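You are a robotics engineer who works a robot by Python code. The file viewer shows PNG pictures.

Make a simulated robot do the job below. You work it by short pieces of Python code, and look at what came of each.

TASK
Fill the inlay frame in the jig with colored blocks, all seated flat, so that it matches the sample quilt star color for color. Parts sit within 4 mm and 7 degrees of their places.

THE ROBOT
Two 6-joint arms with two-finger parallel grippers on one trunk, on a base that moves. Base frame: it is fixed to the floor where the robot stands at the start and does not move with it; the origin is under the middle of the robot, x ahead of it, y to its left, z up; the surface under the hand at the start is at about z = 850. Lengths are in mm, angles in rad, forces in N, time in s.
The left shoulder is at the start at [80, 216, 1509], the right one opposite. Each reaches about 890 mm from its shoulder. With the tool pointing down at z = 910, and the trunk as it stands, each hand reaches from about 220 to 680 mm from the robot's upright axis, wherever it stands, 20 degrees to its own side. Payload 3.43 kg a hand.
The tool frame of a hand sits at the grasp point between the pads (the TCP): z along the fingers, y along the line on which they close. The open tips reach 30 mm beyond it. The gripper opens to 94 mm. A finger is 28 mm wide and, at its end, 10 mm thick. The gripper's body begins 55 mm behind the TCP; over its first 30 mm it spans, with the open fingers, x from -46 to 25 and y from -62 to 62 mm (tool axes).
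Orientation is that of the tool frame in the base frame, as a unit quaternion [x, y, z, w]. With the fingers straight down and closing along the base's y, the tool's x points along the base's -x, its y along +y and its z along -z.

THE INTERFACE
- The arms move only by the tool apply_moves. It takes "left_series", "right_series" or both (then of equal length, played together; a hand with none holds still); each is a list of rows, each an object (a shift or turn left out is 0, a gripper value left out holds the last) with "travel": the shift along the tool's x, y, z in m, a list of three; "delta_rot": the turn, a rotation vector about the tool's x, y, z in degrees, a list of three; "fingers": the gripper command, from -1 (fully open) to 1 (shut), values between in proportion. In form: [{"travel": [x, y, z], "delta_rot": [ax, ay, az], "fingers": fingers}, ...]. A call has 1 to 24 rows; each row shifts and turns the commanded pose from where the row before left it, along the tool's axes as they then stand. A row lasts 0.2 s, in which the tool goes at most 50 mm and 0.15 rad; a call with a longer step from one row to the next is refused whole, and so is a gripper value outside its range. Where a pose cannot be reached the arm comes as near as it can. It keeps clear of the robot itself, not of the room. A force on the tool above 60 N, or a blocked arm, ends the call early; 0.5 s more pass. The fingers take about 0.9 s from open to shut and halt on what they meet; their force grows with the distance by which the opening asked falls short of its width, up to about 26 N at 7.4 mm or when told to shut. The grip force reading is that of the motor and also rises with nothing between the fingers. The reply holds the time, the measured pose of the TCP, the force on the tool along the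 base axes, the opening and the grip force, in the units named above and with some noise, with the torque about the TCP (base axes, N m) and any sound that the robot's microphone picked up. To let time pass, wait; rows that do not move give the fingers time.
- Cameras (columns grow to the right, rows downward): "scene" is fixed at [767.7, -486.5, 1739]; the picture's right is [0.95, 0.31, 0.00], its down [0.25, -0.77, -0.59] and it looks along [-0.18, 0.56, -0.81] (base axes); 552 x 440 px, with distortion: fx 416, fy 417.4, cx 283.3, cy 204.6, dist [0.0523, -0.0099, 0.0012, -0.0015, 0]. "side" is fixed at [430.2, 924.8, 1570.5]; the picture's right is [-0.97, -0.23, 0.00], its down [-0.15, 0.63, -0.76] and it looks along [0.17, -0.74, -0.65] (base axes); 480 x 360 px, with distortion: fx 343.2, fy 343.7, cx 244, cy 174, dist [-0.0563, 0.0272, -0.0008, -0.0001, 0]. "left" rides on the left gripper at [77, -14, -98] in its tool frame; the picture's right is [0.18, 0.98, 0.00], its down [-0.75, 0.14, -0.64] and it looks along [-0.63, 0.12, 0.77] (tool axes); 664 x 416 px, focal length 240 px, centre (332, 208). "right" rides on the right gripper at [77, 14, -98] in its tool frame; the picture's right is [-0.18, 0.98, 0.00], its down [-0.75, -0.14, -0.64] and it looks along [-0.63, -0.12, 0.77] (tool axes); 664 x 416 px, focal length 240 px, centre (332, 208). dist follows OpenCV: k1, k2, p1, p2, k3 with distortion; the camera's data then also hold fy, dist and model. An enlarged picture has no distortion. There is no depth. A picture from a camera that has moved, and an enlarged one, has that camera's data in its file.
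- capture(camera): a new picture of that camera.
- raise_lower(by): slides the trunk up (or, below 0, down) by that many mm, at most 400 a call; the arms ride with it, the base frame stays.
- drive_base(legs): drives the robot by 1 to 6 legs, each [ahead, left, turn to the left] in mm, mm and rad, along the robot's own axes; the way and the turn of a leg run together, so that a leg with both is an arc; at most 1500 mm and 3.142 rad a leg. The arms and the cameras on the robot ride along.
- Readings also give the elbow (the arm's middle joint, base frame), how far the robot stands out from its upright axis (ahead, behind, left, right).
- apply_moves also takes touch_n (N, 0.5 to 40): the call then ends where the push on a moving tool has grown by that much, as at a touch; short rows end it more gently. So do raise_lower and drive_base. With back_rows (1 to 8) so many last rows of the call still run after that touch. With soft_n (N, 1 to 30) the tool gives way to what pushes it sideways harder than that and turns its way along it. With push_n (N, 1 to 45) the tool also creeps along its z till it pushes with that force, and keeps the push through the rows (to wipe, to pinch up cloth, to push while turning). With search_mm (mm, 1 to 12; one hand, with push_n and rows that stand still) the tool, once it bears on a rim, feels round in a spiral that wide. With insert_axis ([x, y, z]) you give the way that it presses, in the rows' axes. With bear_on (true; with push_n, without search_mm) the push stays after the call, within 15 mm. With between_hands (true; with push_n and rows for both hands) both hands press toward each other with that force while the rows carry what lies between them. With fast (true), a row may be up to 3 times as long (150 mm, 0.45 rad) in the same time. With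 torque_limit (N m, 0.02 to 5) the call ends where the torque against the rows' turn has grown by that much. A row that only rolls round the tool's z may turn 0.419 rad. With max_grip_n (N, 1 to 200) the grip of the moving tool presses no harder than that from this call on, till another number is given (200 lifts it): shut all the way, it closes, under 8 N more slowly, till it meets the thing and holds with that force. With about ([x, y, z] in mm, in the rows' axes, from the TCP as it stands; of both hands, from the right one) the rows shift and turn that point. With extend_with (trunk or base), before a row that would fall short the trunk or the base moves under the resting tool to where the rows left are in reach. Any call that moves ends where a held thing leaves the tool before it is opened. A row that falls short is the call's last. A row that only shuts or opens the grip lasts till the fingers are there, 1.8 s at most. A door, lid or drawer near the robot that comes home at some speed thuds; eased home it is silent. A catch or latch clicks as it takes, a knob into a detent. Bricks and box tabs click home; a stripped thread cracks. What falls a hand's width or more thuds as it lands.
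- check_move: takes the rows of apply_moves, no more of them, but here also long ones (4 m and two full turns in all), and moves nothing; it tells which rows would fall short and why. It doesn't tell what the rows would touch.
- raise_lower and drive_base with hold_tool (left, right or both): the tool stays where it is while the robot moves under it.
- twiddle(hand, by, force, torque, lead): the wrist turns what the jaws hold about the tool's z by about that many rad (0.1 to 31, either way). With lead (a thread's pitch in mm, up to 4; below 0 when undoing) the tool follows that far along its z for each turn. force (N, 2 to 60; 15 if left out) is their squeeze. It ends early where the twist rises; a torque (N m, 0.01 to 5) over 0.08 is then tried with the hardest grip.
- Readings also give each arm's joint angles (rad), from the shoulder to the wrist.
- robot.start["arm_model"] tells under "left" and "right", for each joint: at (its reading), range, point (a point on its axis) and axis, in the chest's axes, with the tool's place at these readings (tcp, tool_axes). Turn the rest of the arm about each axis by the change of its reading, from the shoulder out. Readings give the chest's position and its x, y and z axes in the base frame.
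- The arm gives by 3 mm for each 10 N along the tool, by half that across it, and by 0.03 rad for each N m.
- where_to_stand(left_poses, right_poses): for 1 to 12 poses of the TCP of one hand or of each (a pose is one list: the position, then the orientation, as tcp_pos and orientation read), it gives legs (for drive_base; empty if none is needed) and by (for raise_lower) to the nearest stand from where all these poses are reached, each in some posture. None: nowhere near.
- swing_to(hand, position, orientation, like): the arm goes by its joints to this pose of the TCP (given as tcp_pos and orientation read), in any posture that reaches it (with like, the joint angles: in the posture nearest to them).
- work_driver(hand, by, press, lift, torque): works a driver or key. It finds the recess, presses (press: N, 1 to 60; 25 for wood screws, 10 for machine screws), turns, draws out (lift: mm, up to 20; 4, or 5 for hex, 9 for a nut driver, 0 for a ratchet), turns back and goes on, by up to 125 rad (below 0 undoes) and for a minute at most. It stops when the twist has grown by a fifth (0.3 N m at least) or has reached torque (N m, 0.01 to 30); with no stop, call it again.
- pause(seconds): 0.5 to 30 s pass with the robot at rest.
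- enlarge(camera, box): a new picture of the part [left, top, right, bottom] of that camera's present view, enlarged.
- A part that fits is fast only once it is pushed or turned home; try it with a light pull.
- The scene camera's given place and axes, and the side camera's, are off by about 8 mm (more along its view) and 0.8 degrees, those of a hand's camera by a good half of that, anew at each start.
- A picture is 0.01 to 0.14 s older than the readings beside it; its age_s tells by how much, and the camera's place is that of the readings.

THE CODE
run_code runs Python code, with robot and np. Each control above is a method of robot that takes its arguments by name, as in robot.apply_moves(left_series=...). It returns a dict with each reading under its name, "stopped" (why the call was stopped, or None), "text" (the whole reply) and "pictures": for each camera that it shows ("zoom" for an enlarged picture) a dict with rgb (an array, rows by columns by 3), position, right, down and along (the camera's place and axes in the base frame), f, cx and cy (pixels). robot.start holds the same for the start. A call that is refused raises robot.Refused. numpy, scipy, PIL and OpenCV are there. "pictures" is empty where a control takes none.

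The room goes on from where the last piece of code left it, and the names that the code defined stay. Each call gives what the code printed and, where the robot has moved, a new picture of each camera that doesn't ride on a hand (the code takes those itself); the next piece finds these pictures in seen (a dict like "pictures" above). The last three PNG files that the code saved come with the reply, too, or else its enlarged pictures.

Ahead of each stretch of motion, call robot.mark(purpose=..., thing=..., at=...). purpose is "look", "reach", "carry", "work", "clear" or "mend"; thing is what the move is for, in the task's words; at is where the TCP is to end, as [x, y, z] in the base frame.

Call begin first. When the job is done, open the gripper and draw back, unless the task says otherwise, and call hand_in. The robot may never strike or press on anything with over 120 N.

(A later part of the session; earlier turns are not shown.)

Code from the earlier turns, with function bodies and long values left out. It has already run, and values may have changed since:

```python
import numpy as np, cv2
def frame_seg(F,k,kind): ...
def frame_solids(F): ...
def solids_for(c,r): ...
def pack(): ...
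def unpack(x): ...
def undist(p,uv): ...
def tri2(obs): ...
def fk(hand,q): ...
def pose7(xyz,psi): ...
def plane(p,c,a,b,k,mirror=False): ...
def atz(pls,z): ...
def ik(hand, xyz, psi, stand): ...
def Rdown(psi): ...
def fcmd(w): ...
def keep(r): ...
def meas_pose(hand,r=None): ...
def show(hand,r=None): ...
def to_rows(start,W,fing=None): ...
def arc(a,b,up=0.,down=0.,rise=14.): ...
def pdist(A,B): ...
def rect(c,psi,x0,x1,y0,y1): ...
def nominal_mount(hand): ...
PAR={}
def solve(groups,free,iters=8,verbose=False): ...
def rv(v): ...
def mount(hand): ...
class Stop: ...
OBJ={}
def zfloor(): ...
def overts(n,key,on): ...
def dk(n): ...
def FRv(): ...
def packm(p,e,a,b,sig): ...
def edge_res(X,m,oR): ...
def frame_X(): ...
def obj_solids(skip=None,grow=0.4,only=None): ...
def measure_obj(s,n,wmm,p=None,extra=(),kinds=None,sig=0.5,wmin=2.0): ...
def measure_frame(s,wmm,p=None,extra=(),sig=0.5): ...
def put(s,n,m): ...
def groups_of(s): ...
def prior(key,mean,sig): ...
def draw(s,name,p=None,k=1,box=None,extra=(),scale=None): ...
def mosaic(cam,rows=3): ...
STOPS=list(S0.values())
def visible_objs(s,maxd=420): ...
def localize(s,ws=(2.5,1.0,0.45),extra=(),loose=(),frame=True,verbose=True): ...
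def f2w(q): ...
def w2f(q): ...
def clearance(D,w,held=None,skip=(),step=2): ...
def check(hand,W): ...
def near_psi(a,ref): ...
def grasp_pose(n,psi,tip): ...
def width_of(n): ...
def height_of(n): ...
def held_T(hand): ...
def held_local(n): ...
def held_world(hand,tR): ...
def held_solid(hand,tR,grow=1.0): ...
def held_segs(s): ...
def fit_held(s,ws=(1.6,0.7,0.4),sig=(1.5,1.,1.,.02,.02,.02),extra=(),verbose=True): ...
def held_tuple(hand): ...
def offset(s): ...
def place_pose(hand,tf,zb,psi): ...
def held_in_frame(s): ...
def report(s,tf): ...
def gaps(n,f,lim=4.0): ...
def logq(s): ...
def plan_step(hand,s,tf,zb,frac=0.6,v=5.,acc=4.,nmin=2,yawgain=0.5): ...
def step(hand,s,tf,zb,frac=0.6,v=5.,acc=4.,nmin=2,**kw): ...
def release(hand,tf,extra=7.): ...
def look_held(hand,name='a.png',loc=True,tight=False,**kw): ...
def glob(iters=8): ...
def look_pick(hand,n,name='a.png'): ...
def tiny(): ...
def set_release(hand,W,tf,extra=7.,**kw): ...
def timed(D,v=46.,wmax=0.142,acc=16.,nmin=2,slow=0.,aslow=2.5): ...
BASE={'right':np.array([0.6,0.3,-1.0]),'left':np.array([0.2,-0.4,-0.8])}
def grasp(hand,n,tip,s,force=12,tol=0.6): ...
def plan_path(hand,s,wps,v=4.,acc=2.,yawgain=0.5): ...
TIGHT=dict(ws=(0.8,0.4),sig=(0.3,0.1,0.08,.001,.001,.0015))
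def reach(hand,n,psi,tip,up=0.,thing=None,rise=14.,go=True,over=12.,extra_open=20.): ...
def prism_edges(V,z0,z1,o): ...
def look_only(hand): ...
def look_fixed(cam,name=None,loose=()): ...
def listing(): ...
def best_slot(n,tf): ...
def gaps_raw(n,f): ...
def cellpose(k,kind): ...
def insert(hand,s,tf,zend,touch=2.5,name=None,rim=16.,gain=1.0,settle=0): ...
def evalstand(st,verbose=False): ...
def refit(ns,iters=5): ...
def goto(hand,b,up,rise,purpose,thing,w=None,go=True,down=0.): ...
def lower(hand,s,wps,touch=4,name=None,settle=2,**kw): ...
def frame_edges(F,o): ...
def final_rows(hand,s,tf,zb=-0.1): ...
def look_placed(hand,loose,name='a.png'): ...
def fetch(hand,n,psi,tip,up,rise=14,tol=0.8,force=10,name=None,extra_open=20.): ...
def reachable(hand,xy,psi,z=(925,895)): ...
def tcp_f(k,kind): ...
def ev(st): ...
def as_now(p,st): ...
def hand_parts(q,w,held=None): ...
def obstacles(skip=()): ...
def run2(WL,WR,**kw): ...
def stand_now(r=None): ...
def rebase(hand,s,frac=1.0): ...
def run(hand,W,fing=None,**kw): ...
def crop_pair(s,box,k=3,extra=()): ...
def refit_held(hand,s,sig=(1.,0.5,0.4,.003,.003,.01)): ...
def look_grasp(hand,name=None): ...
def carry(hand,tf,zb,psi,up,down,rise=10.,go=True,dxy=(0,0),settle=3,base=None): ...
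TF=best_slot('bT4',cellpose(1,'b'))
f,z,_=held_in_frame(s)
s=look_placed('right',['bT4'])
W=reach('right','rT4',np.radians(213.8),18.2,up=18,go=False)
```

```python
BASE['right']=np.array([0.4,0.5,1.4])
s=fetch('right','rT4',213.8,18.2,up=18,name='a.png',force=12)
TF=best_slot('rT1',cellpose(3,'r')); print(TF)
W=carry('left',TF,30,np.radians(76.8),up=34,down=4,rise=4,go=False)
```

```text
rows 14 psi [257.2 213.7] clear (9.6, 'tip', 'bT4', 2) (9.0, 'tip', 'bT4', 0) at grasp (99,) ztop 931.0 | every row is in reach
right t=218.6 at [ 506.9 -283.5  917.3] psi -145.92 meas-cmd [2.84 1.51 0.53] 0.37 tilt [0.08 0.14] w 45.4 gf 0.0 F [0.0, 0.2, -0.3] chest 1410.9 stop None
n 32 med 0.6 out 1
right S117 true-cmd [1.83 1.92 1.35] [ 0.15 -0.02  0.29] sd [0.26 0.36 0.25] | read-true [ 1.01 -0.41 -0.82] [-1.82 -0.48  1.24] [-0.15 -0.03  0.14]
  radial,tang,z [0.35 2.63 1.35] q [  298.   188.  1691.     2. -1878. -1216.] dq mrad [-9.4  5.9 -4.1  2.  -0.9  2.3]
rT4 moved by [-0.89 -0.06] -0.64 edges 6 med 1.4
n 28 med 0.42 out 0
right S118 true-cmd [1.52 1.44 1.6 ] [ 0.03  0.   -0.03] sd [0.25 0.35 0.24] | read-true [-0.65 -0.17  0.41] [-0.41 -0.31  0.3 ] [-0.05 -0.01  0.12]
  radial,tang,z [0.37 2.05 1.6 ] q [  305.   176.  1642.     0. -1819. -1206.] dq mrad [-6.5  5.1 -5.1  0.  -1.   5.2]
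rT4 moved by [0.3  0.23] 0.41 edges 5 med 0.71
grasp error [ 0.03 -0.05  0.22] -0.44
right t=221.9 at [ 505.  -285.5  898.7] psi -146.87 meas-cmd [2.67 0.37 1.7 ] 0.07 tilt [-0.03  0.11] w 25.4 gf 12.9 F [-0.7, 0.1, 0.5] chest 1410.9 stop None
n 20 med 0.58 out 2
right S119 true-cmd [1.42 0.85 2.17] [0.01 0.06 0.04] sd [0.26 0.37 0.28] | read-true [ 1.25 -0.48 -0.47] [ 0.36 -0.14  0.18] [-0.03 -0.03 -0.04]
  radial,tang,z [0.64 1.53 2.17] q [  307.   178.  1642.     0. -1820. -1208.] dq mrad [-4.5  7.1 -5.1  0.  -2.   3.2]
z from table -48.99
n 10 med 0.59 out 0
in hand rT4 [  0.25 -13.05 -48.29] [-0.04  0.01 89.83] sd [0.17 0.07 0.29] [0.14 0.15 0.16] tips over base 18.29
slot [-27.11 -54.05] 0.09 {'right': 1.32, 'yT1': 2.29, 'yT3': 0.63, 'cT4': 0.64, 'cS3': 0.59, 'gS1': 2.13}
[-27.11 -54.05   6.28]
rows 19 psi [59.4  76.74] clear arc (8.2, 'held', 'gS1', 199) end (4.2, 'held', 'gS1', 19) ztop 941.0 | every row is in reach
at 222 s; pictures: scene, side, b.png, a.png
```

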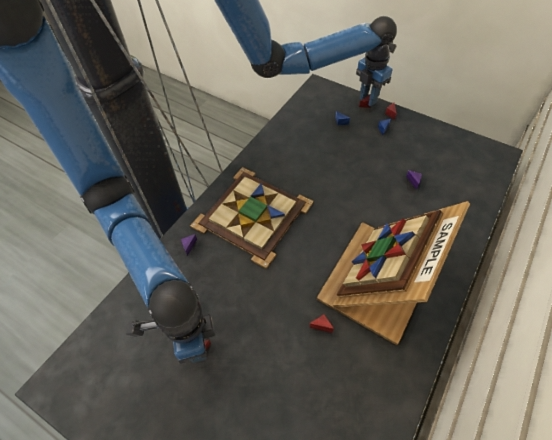

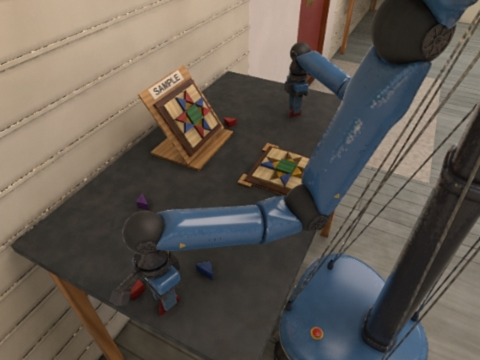

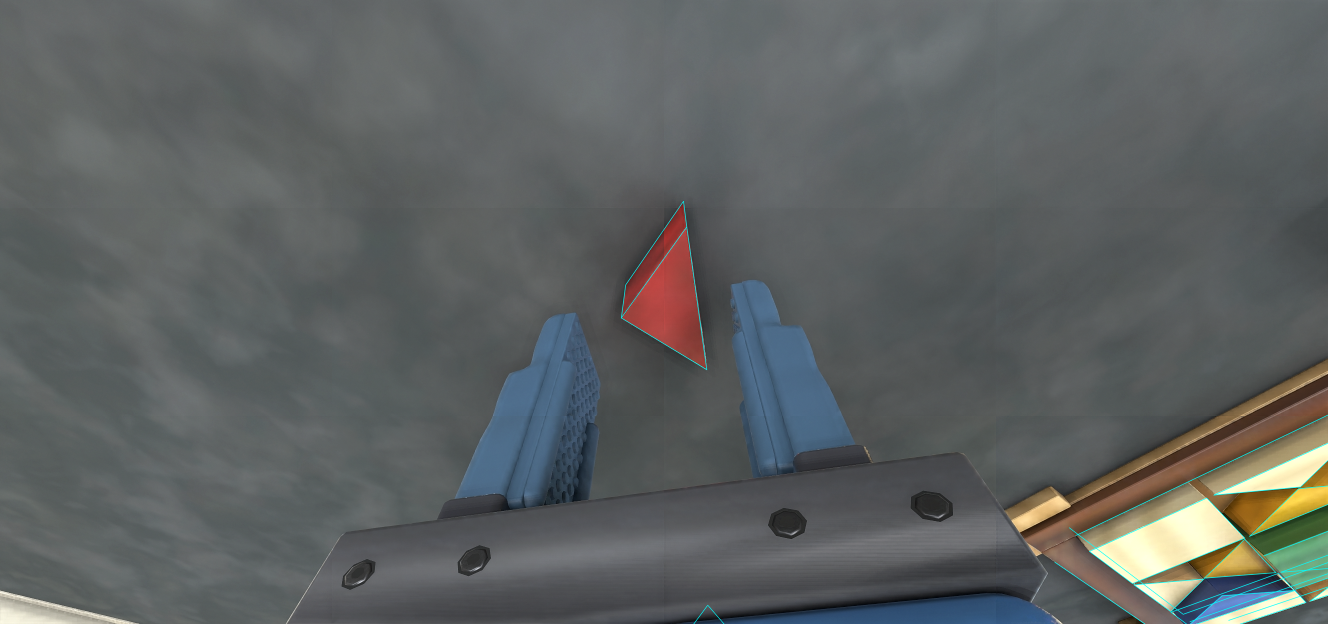

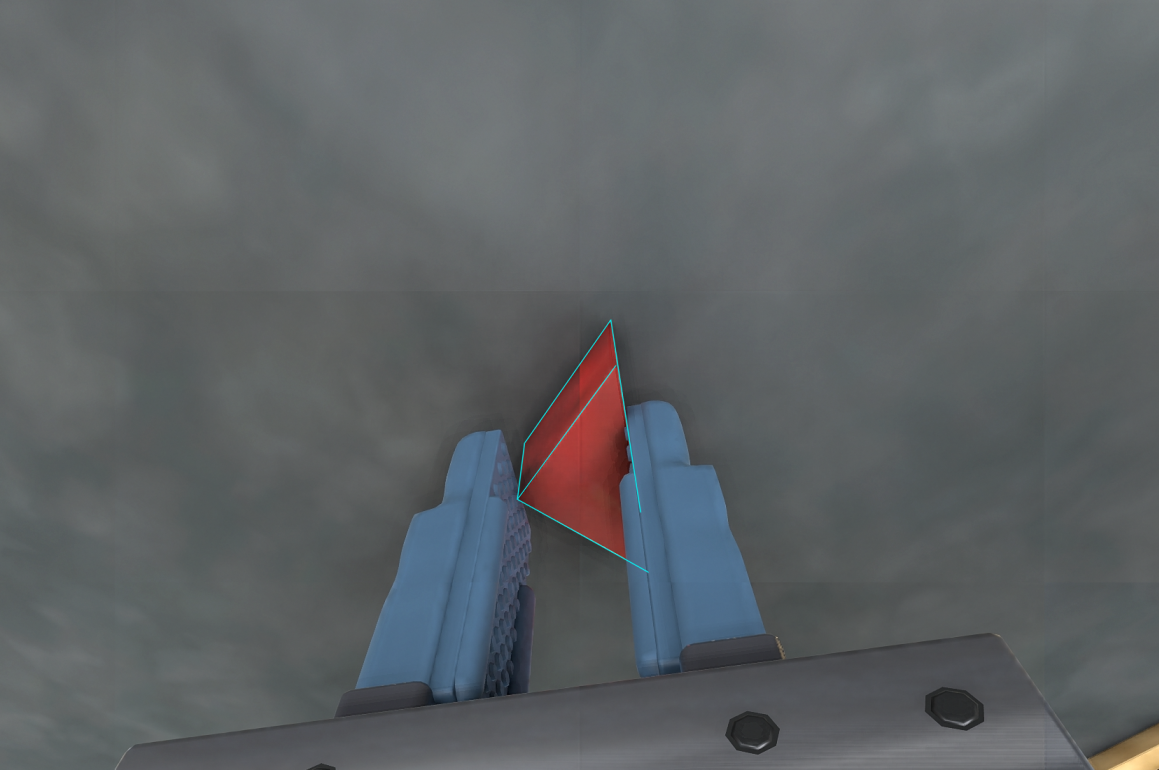

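```python
from PIL import Image
a=robot.enlarge(camera='scene',box=[330,195,450,305])['pictures']['zoom']['rgb']
b=robot.enlarge(camera='scene',box=[190,160,315,270])['pictures']['zoom']['rgb']
print(a.shape,b.shape)
h=min(a.shape[0],b.shape[0]); Image.fromarray(np.hstack([a[:h],b[:h]])).resize((int((a.shape[1]+b.shape[1])*1.4),int(h*1.4))).save('a.png')
```

```text
(443, 552, 3) (443, 552, 3)
at 222 s; pictures: a.png
```

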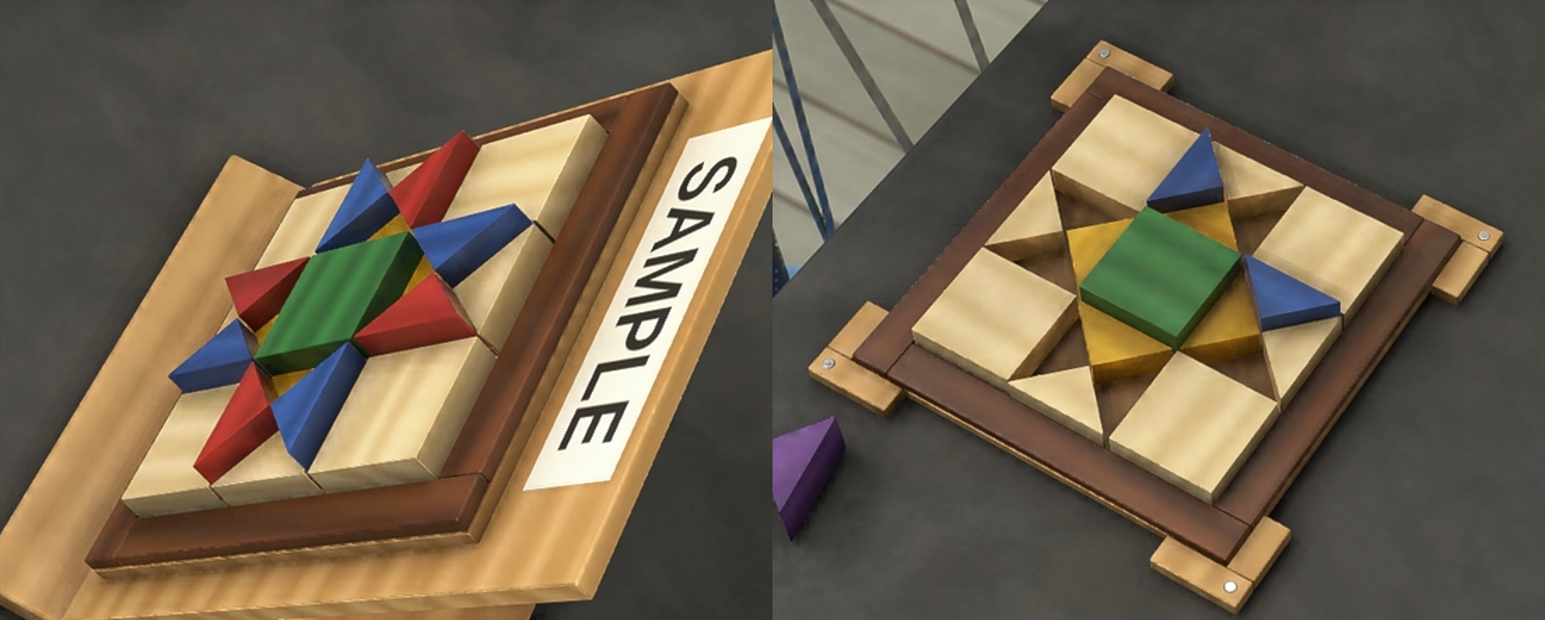

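```python
W=carry('left',TF,30,np.radians(76.8),up=34,down=4,rise=4)
s=look_held('left',name='a.png',**TIGHT); report(s,TF); STOPS.append(s)
```

```text
rows 19 psi [59.4  76.74] clear arc (8.2, 'held', 'gS1', 199) end (4.2, 'held', 'gS1', 19) ztop 941.0 | every row is in reach
left t=226.4 at [460.   27.9 934.9] psi 76.93 meas-cmd [ 1.44 -1.21  0.78] 0.19 tilt [-0.04 -0.32] w 25.3 gf 12.8 F [0.1, -0.2, -0.2] chest 1410.9 stop None
n 10 med 0.81 out 0
in hand rT1 [  1.13  13.   -47.83] [ -0.03  -0.37 -89.93] sd [0.07 0.04 0.08] [0.06 0.06 0.07] tips over base 17.83
n 108 med 0.8 out 2
left S120 true-cmd [ 0.88 -2.07  1.13] [-0.35  0.15  0.27] sd [0.03 0.03 0.03] | read-true [ 0.56  0.85 -0.34] [-0.55  0.4   0.23] [0.01 0.02 0.04]
held at [-25.92 -55.93] err [ 1.18 -1.88  0.26] base over floor 31.13 corners [31.11 31.13 31.13]
gaps {'right': -0.56, 'yT1': 2.89, 'yT3': 1.05, 'cT4': -1.61, 'cS3': 1.81, 'gS1': 2.84}
  radial,tang,z [ 2.24 -0.05  1.13] q [ -813.    84.  1876.     7. -1957.  -660.] dq mrad [10.2  5.4 -6.2  7.   3.7 -3.5]
at 226 s; pictures: scene, side, a.png
```

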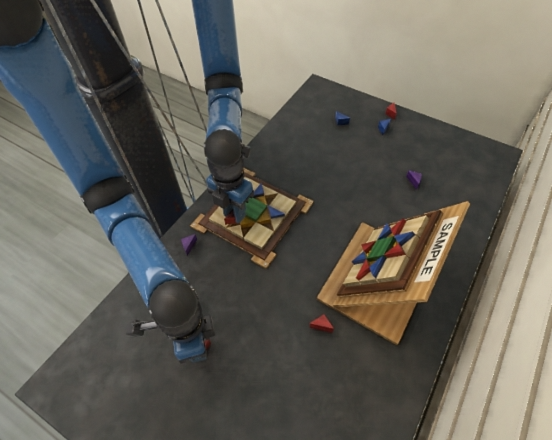

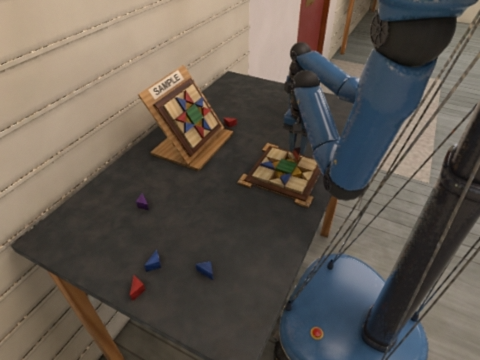

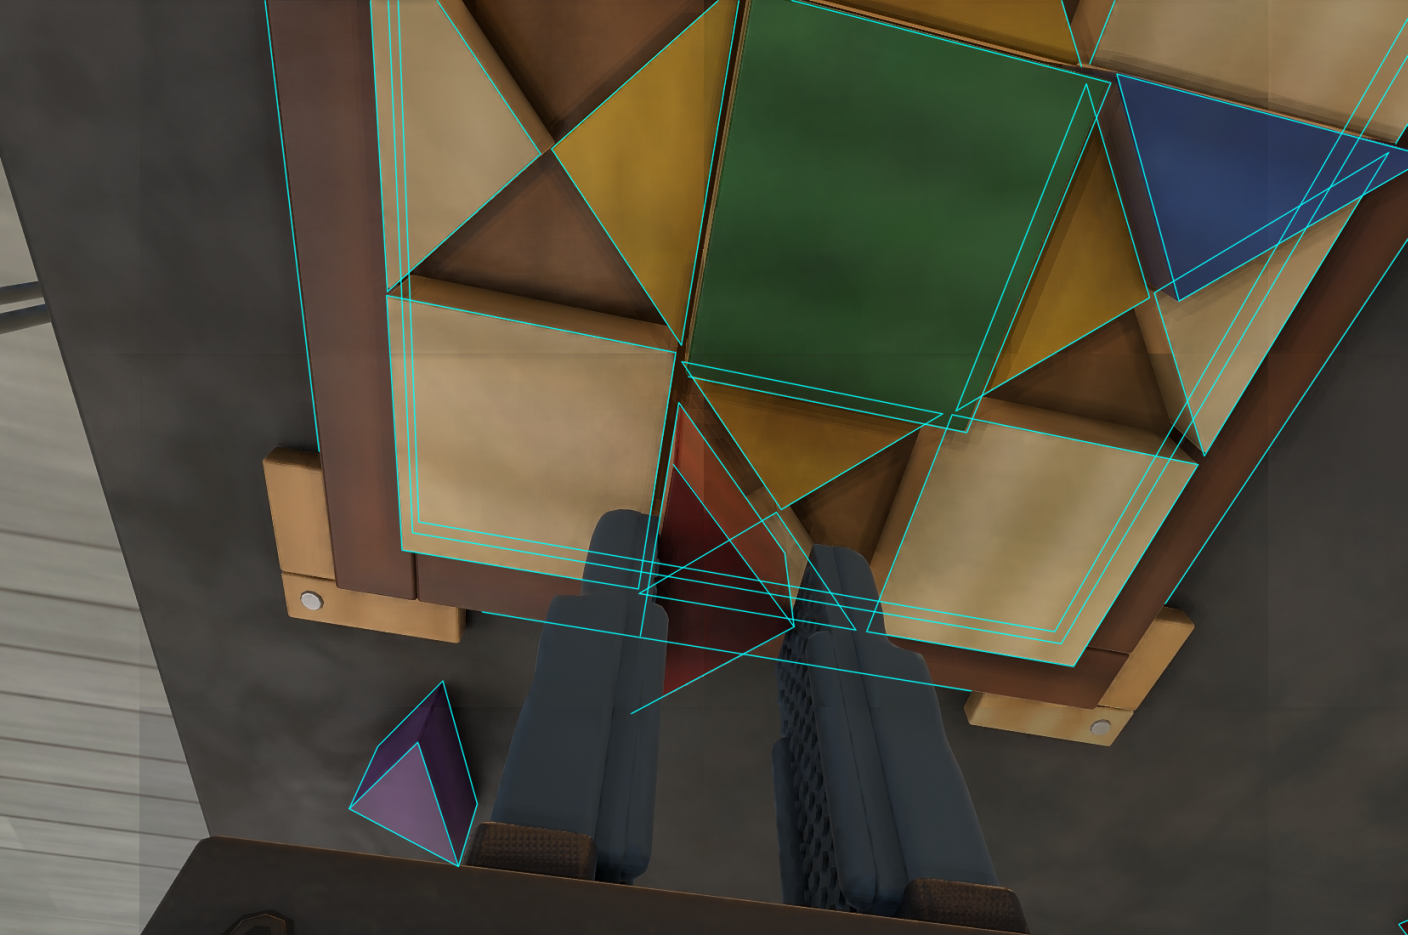

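```python
e=np.array([1.18,-1.88,0])*0.3
s=lower('left',s,[(TF+e,24),(TF+e,18.4)],touch=3,v=5,settle=2)
```

```text
path [ -0.51   1.47 -12.73] -0.01 6
left t=228.2 at [459.3  29.3 922.6] psi 76.93 meas-cmd [ 1.25 -1.28  1.21] 0.19 tilt [-0.04 -0.32] w 25.3 gf 12.4 F [-0.5, -1.4, 0.1] chest 1410.9 stop None
n 10 med 0.73 out 0
in hand rT1 [  1.16  13.02 -47.82] [ -0.    -0.35 -89.94] sd [0.07 0.04 0.08] [0.05 0.06 0.07] tips over base 17.82
n 104 med 0.69 out 6
left S121 true-cmd [ 0.97 -1.31  1.57] [-0.34  0.16  0.27] sd [0.03 0.03 0.03] | read-true [ 0.28  0.02 -0.36] [0.28 0.1  0.58] [-0.04  0.09 -0.06]
held at [-26.86 -53.82] err [0.24 0.23 0.24] base over floor 18.85 corners [18.81 18.84 18.86]
gaps {'right': 1.55, 'yT1': 2.04, 'yT3': 0.22, 'cT4': 0.55, 'cS3': 0.89, 'gS1': 1.86}
  radial,tang,z [1.59 0.35 1.57] q [ -812.    70.  1855.     7. -1920.  -661.] dq mrad [10.8  4.4 -1.6  7.   2.2 -4. ]
at 228 s; pictures: scene, side, z.png
```

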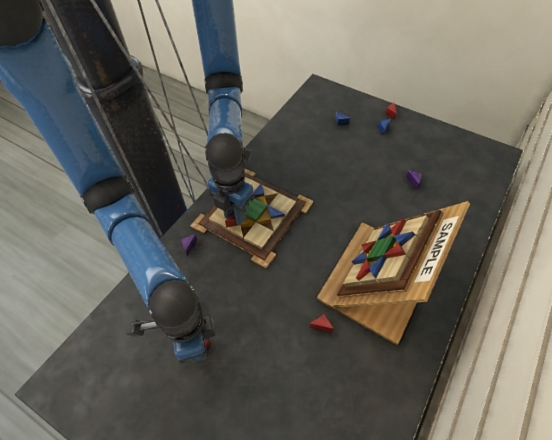

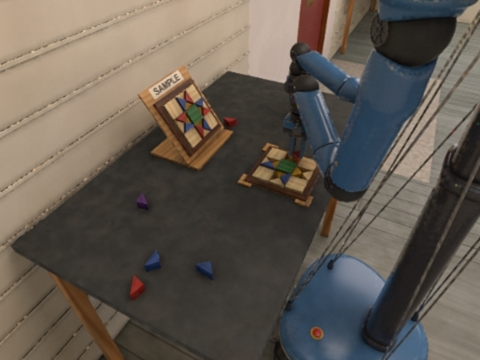

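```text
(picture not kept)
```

```python
s=insert('left',s,TF+[0,-0.1,0],0.5,touch=2.5,gain=0.9,name='a.png',settle=1)
```

```text
insert [-0.28 -0.24] -0.0 [17.8 16.8 15.6 14.2 12.1  9.   5.7  2.6  0.5]
left t=230.8 at [458.9  29.1 904.7] psi 76.93 meas-cmd [ 1.13 -1.25  1.66] 0.19 tilt [-0.04 -0.32] w 25.3 gf 12.7 F [1.0, -0.1, 1.4] chest 1410.9 stop stopped in row 10 (left hand): the force on the tool changed by as much as was asked; the commanded pose now lies on the row's line, as far along as the tool got
n 4 med 0.3 out 0
in hand rT1 [  1.13  12.9  -47.8 ] [  0.01  -0.35 -89.96] sd [0.08 0.06 0.08] [0.06 0.06 0.08] tips over base 17.8
n 96 med 0.85 out 7
left S122 true-cmd [ 0.71 -0.89  1.44] [-0.39  0.16  0.24] sd [0.02 0.02 0.03] | read-true [ 0.42 -0.35  0.22] [-0.33  0.12 -0.16] [-0.05  0.06  0.02]
held at [-27.31 -53.83] err [-0.2   0.32  0.2 ] base over floor 0.39 corners [0.35 0.36 0.42]
gaps {'right': 1.54, 'yT1': 2.34, 'yT3': 0.55, 'cT4': 0.87, 'cS3': 0.47, 'gS1': 2.17}
  radial,tang,z [1.11 0.28 1.44] q [ -813.    58.  1808.     7. -1862.  -660.] dq mrad [10.7  2.5 -2.   7.   3.5 -4. ]
at 231 s; pictures: scene, side, a.png
```

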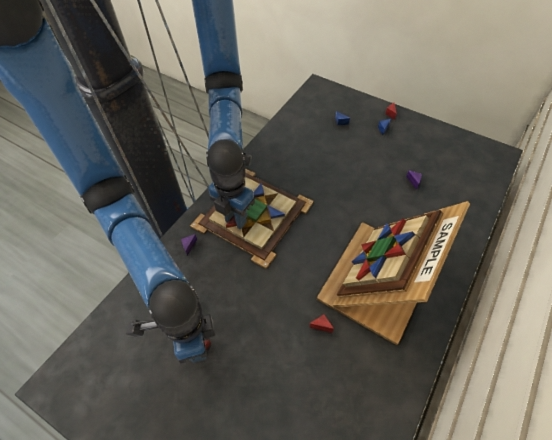

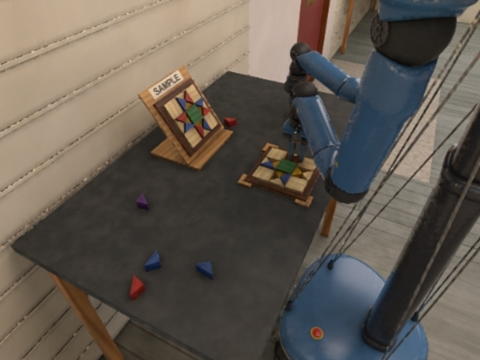

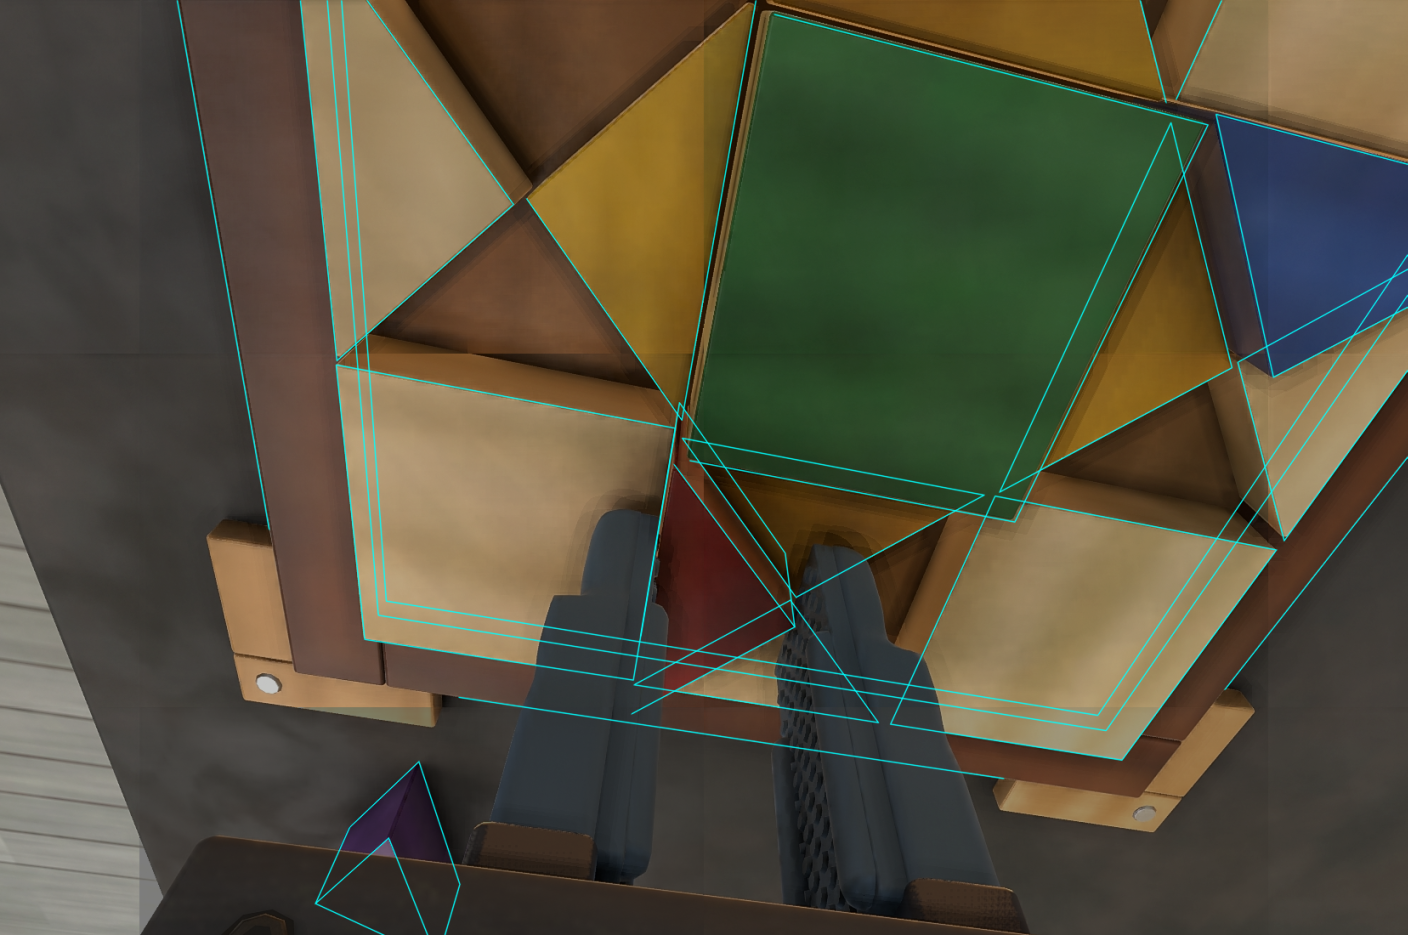

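```python
f,z,_=held_in_frame(s); release('left',f,extra=8)
s=look_placed('left',['rT1'])
for n in ['bT1','bT2','rT2']: print(n,PAR[OBJ[n][0]][:2],np.degrees(PAR[OBJ[n][0]][2]))
BASE['left']=np.array([-0.8,-0.6,-1.5])
W=reach('left','bT1',np.radians(159.3),20.3,up=18,go=False)
```

```text
left t=231.6 at [459.   29.1 904.4] psi 76.93 meas-cmd [ 1.23 -1.25  1.36] 0.19 tilt [-0.04 -0.32] w 34.4 gf 0.0 F [-1.1, -0.1, -0.7] chest 1410.9 stop None
n 104 med 0.84 out 6
left S123 true-cmd [ 0.82 -0.89  1.11] [-0.38  0.17  0.25] sd [0.02 0.02 0.03] | read-true [ 0.41 -0.35  0.25] [-0.35  0.14 -0.14] [-0.05  0.05  0.02]
  radial,tang,z [1.15 0.38 1.11] q [ -813.    58.  1808.     5. -1861.  -660.] dq mrad [10.7  2.5 -2.   5.   4.5 -4. ]
rT1 at [-27.15 -54.08] 0.21 {'right': 1.28, 'yT1': 2.39, 'yT3': 0.65, 'cT4': 0.61, 'cS3': 0.6, 'gS1': 2.22} edges 3 0.31
bT1 [621.16 499.06] -110.29918093006766
bT2 [757.75 499.15] 169.38436794672583
rT2 [767.49 577.8 ] -162.80811991063305
rows 15 psi [ 76.73 159.7 ] clear (9.0, 'tip', 'rT1', 0) (8.9, 'tip', 'rT1', 0) at grasp (79.5, 'body', 'bT2', 0) ztop 931.0 | every row is in reach
at 232 s; pictures: scene, side, a.png
```

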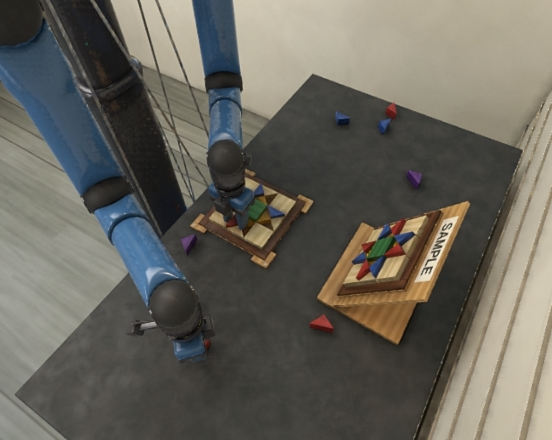

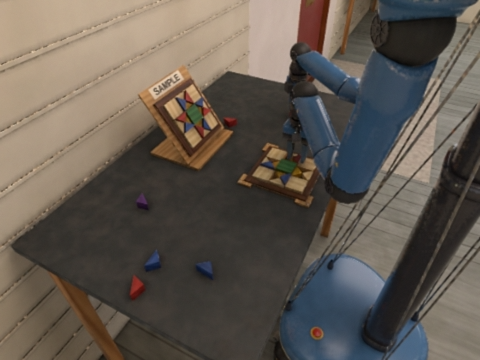

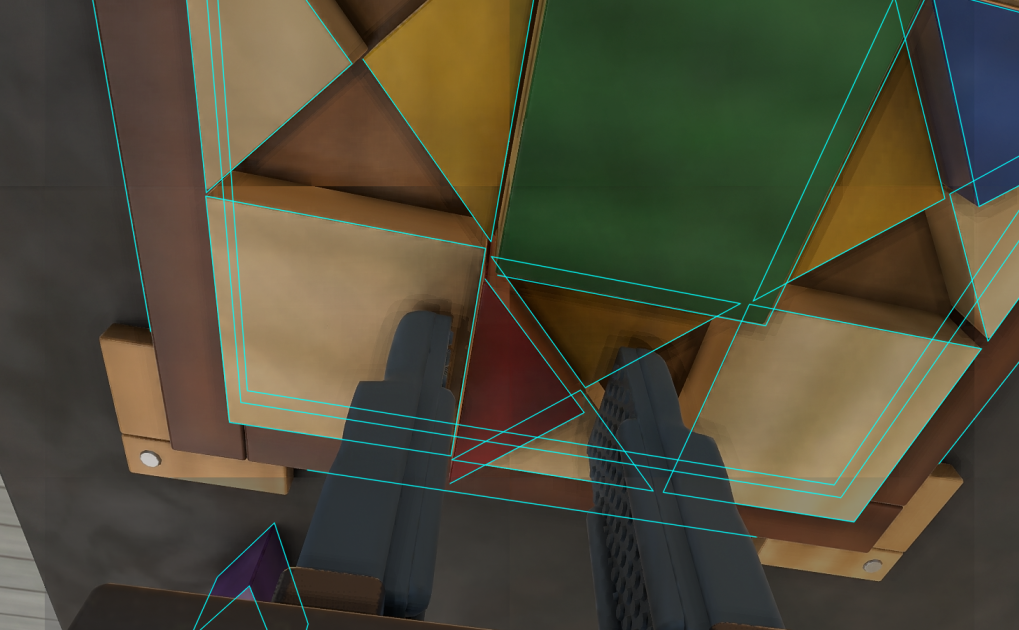

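```python
s=fetch('left','bT1',159.7,20.2,up=18,name='a.png',force=12,tol=0.7)
TF=best_slot('rT4',cellpose(2,'r')); print(TF)
W=carry('right',TF,30,np.radians(166.8),up=34,down=4,rise=4,go=False)
```

```text
rows 15 psi [ 76.73 159.7 ] clear (9.0, 'tip', 'rT1', 0) (8.9, 'tip', 'rT1', 0) at grasp (79.4, 'body', 'bT2', 0) ztop 931.0 | every row is in reach
left t=234.9 at [617.6 487.9 917.7] psi 159.72 meas-cmd [ 0.15  0.44 -1.97] 0.02 tilt [-0.21 -0.54] w 45.5 gf 0.1 F [0.2, 0.0, 0.3] chest 1410.9 stop None
n 16 med 0.46 out 0
left S124 true-cmd [-0.59  0.   -2.18] [-0.52  0.3   0.07] sd [0.27 0.22 0.24] | read-true [0.73 0.43 0.21] [ 0.49 -0.73  0.53] [-0.06  0.01  0.02]
  radial,tang,z [-0.55  0.21 -2.18] q [  688.   -28.  1948.     7. -1927.  -716.] dq mrad [  3.1   7.1 -17.6   7.    3.5   0.6]
bT1 moved by [-0.03 -0.07] -0.49 edges 5 med 0.23
n 12 med 0.52 out 2
left S125 true-cmd [-1.08  0.15 -2.92] [-0.42  0.27  0.45] sd [0.41 0.41 0.24] | read-true [0.57 1.32 0.41] [-0.52 -1.25  1.16] [ 0.01 -0.01 -0.03]
  radial,tang,z [-0.96  0.53 -2.92] q [  686.   -42.  1904.     5. -1871.  -717.] dq mrad [  1.8   4.5 -17.8   5.    4.3   7.4]
bT1 moved by [0.31 0.45] 0.07 edges 6 med 0.59
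grasp error [-0.71  0.01 -1.08] 0.38
left t=238.0 at [616.7 487.8 900.2] psi 159.72 meas-cmd [-1.22  0.68 -3.09] 0.50 tilt [-0.31 -0.41] w 25.6 gf 12.9 F [0.2, -0.7, 0.1] chest 1410.9 stop None
n 2 med 0.07 out 0
left S126 true-cmd [-1.49  0.24 -2.86] [-0.41  0.32  0.44] sd [0.35 0.41 0.33] | read-true [ 0.26  0.44 -0.23] [-0.45 -0.34  0.02] [-0.    0.02 -0.02]
  radial,tang,z [-1.31  0.75 -2.86] q [  686.   -38.  1904.     5. -1874.  -717.] dq mrad [  2.6   6.1 -18.7   5.    4.6   6.6]
z from table -50.26
n 10 med 0.97 out 0
in hand bT1 [ -0.93 -12.77 -49.97] [-0.03  0.25 89.42] sd [0.16 0.07 0.27] [0.14 0.15 0.18] tips over base 19.97
slot [-54.52  26.9 ] 0.37 {'near': 0.85, 'yT1': 0.74, 'cT2': 0.85, 'yT2': 1.99, 'cS2': 0.75, 'bT4': 1.27}
[-54.52  26.9    4.72]
rows 14 psi [213.06 167.27] clear arc (6.8, 'held', 'gS1', 199) end (2.8, 'held', 'bT4', 19) ztop 940.0 | every row is in reach
at 238 s; pictures: scene, side, b.png, a.png
```

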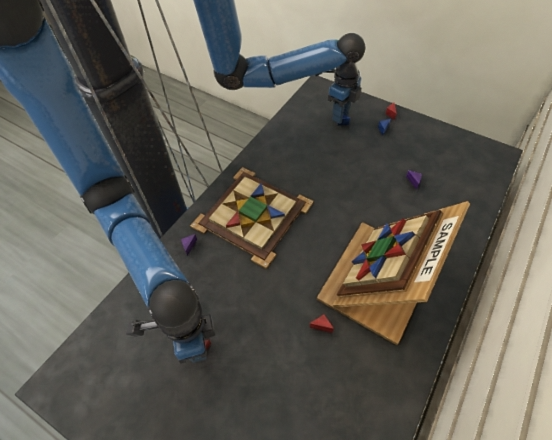

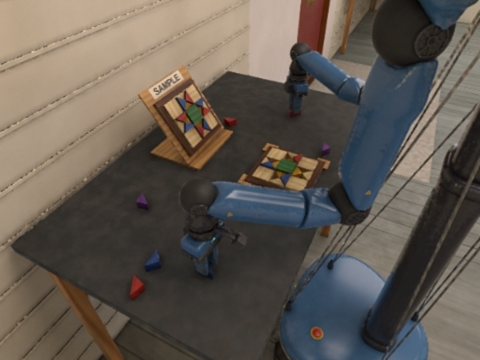

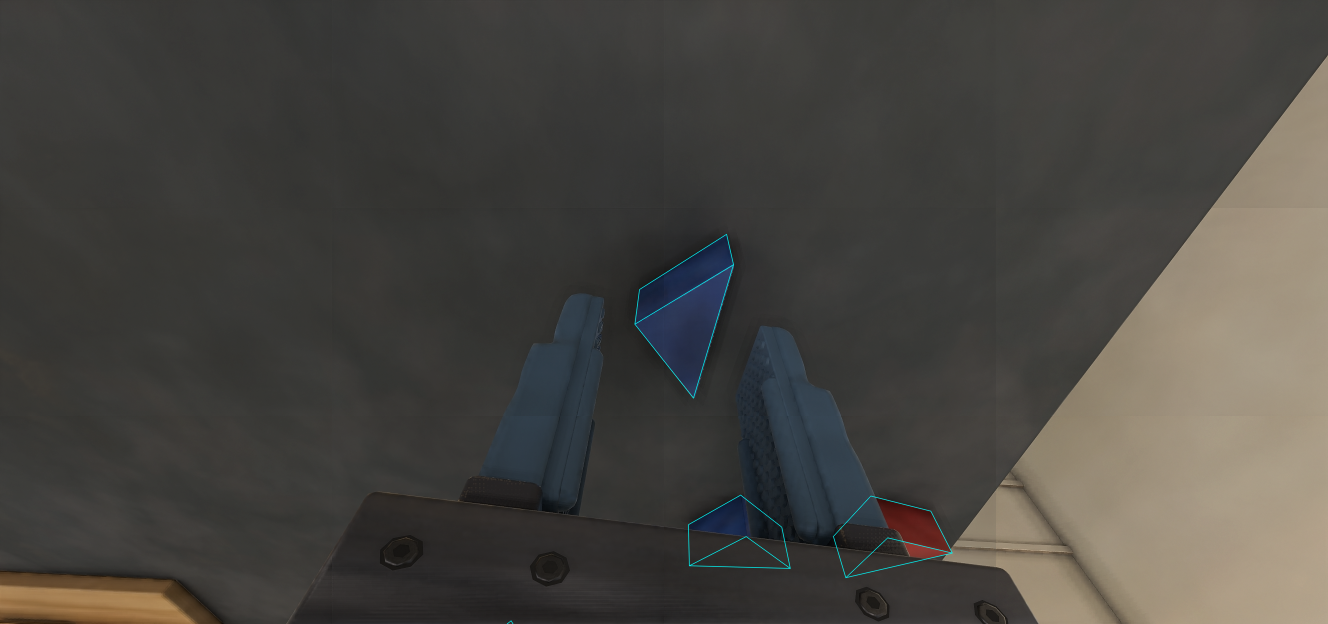

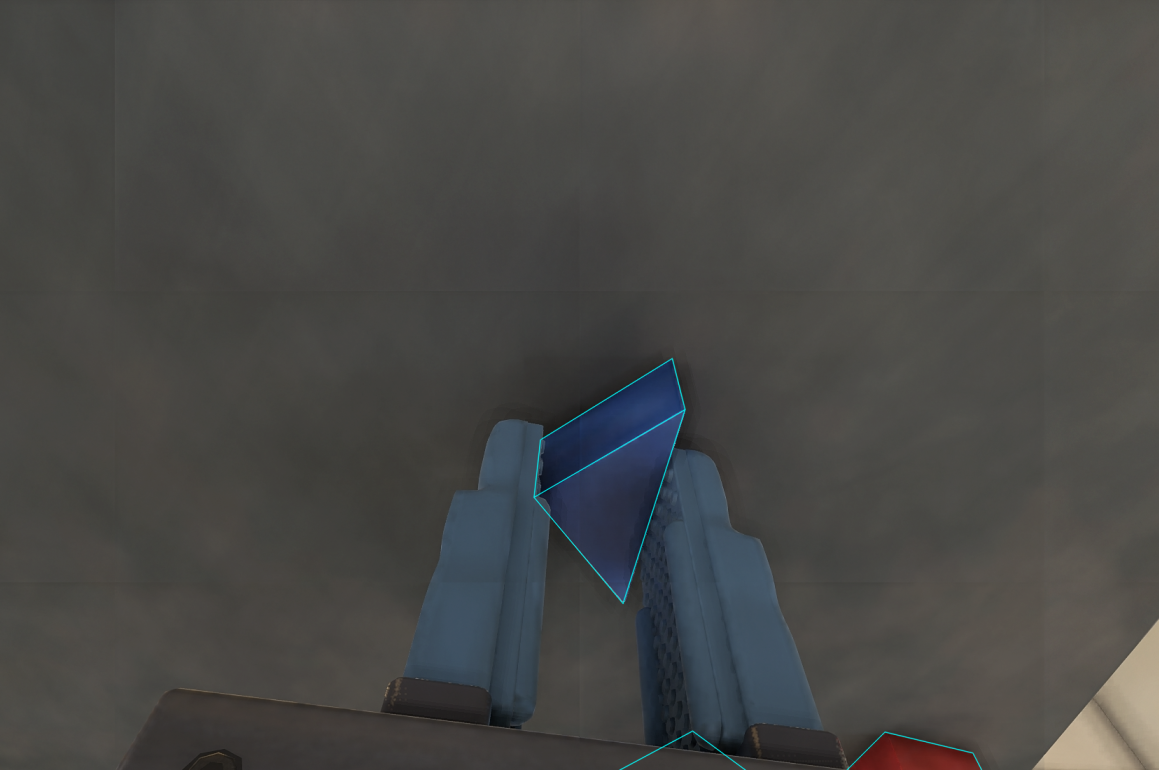

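```python
W=carry('right',TF,30,np.radians(166.8),up=35,down=4,rise=4,base=np.array([0.4,0.7,1.2]))
s=look_held('right',name='a.png',**TIGHT); report(s,TF); STOPS.append(s)
```

```text
rows 14 psi [213.06 167.27] clear arc (7.0, 'held', 'gS1', 199) end (3.0, 'held', 'bT4', 19) ztop 940.0 | every row is in reach
right t=241.5 at [437.8 105.4 935.3] psi 167.48 meas-cmd [2.76 0.92 1.91] 0.21 tilt [-0.23  0.02] w 25.4 gf 12.7 F [0.0, 0.2, 0.5] chest 1410.9 stop None
n 10 med 0.56 out 0
in hand rT4 [  0.36 -13.14 -48.3 ] [-0.06  0.03 89.85] sd [0.07 0.04 0.08] [0.05 0.06 0.07] tips over base 18.3
n 78 med 0.94 out 1
right S127 true-cmd [ 2.09 -0.08  2.22] [0.05 0.23 0.08] sd [0.05 0.05 0.05] | read-true [ 0.67  1.01 -0.31] [-1.29  0.75 -0.63] [ 0.01  0.01 -0.03]
held at [-53.02  26.6 ] err [ 1.5  -0.29  0.1 ] base over floor 31.01 corners [30.99 30.92 31.1 ]
gaps {'near': 2.35, 'yT1': -0.56, 'cT2': 1.67, 'yT2': 0.75, 'cS2': 1.01, 'bT4': 1.09, 'gS1': 1.96}
  radial,tang,z [ 1.8  -1.07  2.22] q [ -812.   -96.  2077.     3. -1984.   710.] dq mrad [ 6.6 12.9 -9.4  3.  -6.5 -8.1]
at 242 s; pictures: scene, side, a.png
```

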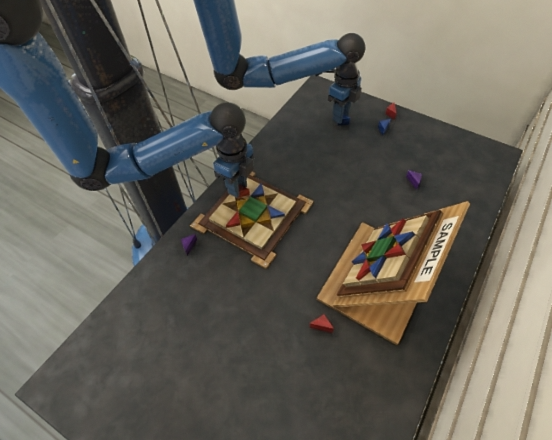

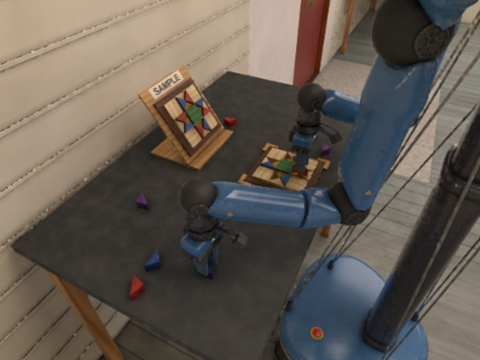

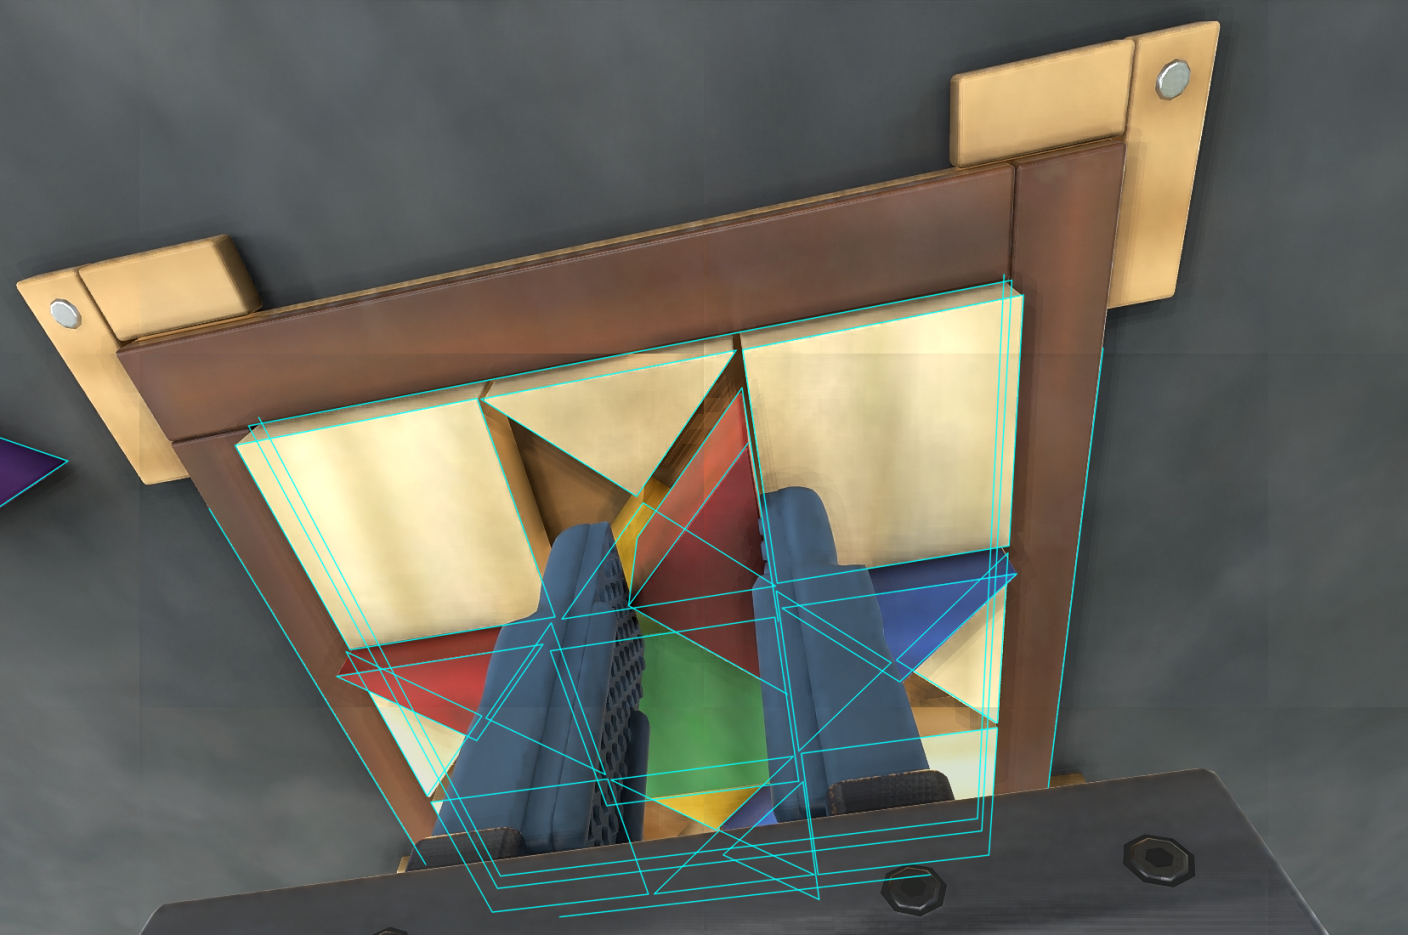

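```python
e=np.array([1.5,-0.29,0])*0.35
s=lower('right',s,[(TF+e,26.5),(TF+e,18.4)],touch=3,v=5,settle=2)
```

```text
path [ -0.91   0.41 -12.61] 0.0 5
right t=243.1 at [435.5 105.  923.5] psi 167.48 meas-cmd [1.36 0.11 2.73] 0.21 tilt [-0.23  0.02] w 25.4 gf 12.2 F [-0.5, 0.3, 0.2] chest 1410.9 stop None
n 10 med 0.6 out 0
in hand rT4 [  0.25 -13.08 -48.26] [-0.09  0.05 89.83] sd [0.07 0.04 0.08] [0.06 0.06 0.07] tips over base 18.26
n 70 med 0.9 out 3
right S128 true-cmd [ 1.14 -0.21  2.58] [0.03 0.27 0.07] sd [0.05 0.04 0.04] | read-true [0.22 0.32 0.14] [0.65 1.68 0.27] [0.02 0.   0.07]
held at [-54.81  26.39] err [-0.29 -0.51  0.07] base over floor 18.79 corners [18.76 18.69 18.89]
gaps {'near': 0.56, 'yT1': 0.57, 'cT2': 0.26, 'yT2': 1.86, 'cS2': 1.23, 'bT4': 1.56, 'gS1': 3.75}
  radial,tang,z [ 0.9  -0.73  2.58] q [ -815.  -110.  2053.     2. -1944.   714.] dq mrad [ 6.2 10.2 -3.6  2.  -7.6 -6.7]
at 243 s; pictures: scene, side, z.png
```

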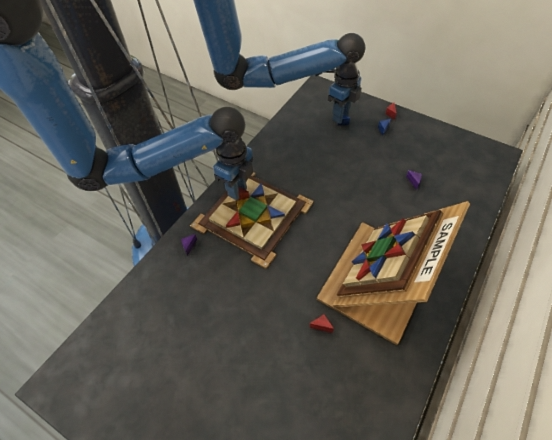

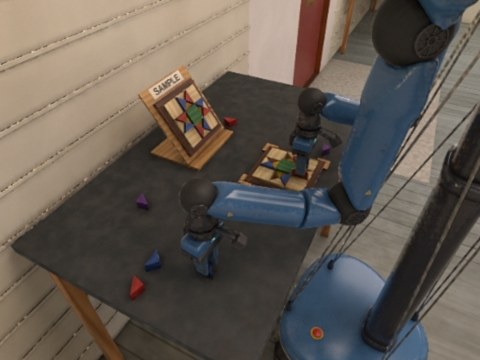

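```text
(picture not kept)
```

```python
s=insert('right',s,TF,0.4,touch=2.5,gain=0.85,name='a.png',settle=1)
```

```text
insert [0.34 0.37] -0.0 [17.8 16.8 15.6 14.2 12.1  9.   5.6  2.5  0.4]
right t=245.5 at [435.  105.8 905.8] psi 167.48 meas-cmd [0.53 0.54 3.42] 0.21 tilt [-0.23  0.02] w 25.4 gf 12.8 F [-0.6, -0.4, 1.1] chest 1410.9 stop None
n 6 med 1.29 out 0
in hand rT4 [  0.22 -13.05 -48.23] [-0.12  0.06 89.81] sd [0.09 0.05 0.08] [0.06 0.06 0.08] tips over base 18.23
n 58 med 0.71 out 1
right S129 true-cmd [ 0.8  -0.01  3.12] [0.09 0.22 0.1 ] sd [0.04 0.04 0.04] | read-true [-0.27  0.56  0.3 ] [ 0.14  0.23 -0.76] [-0.07  0.06  0.02]
held at [-54.89  26.96] err [-0.37  0.06  0.09] base over floor 0.99 corners [0.91 0.9  1.07]
gaps {'near': 0.48, 'yT1': 1.02, 'cT2': 0.6, 'yT2': 2.33, 'cS2': 0.65, 'bT4': 1.65, 'gS1': 3.83}
  radial,tang,z [ 0.69 -0.39  3.12] q [ -817.  -120.  2005.     3. -1887.   716.] dq mrad [ 4.8 10.2 -2.4  3.  -9.8 -5.3]
at 246 s; pictures: scene, side, a.png
```

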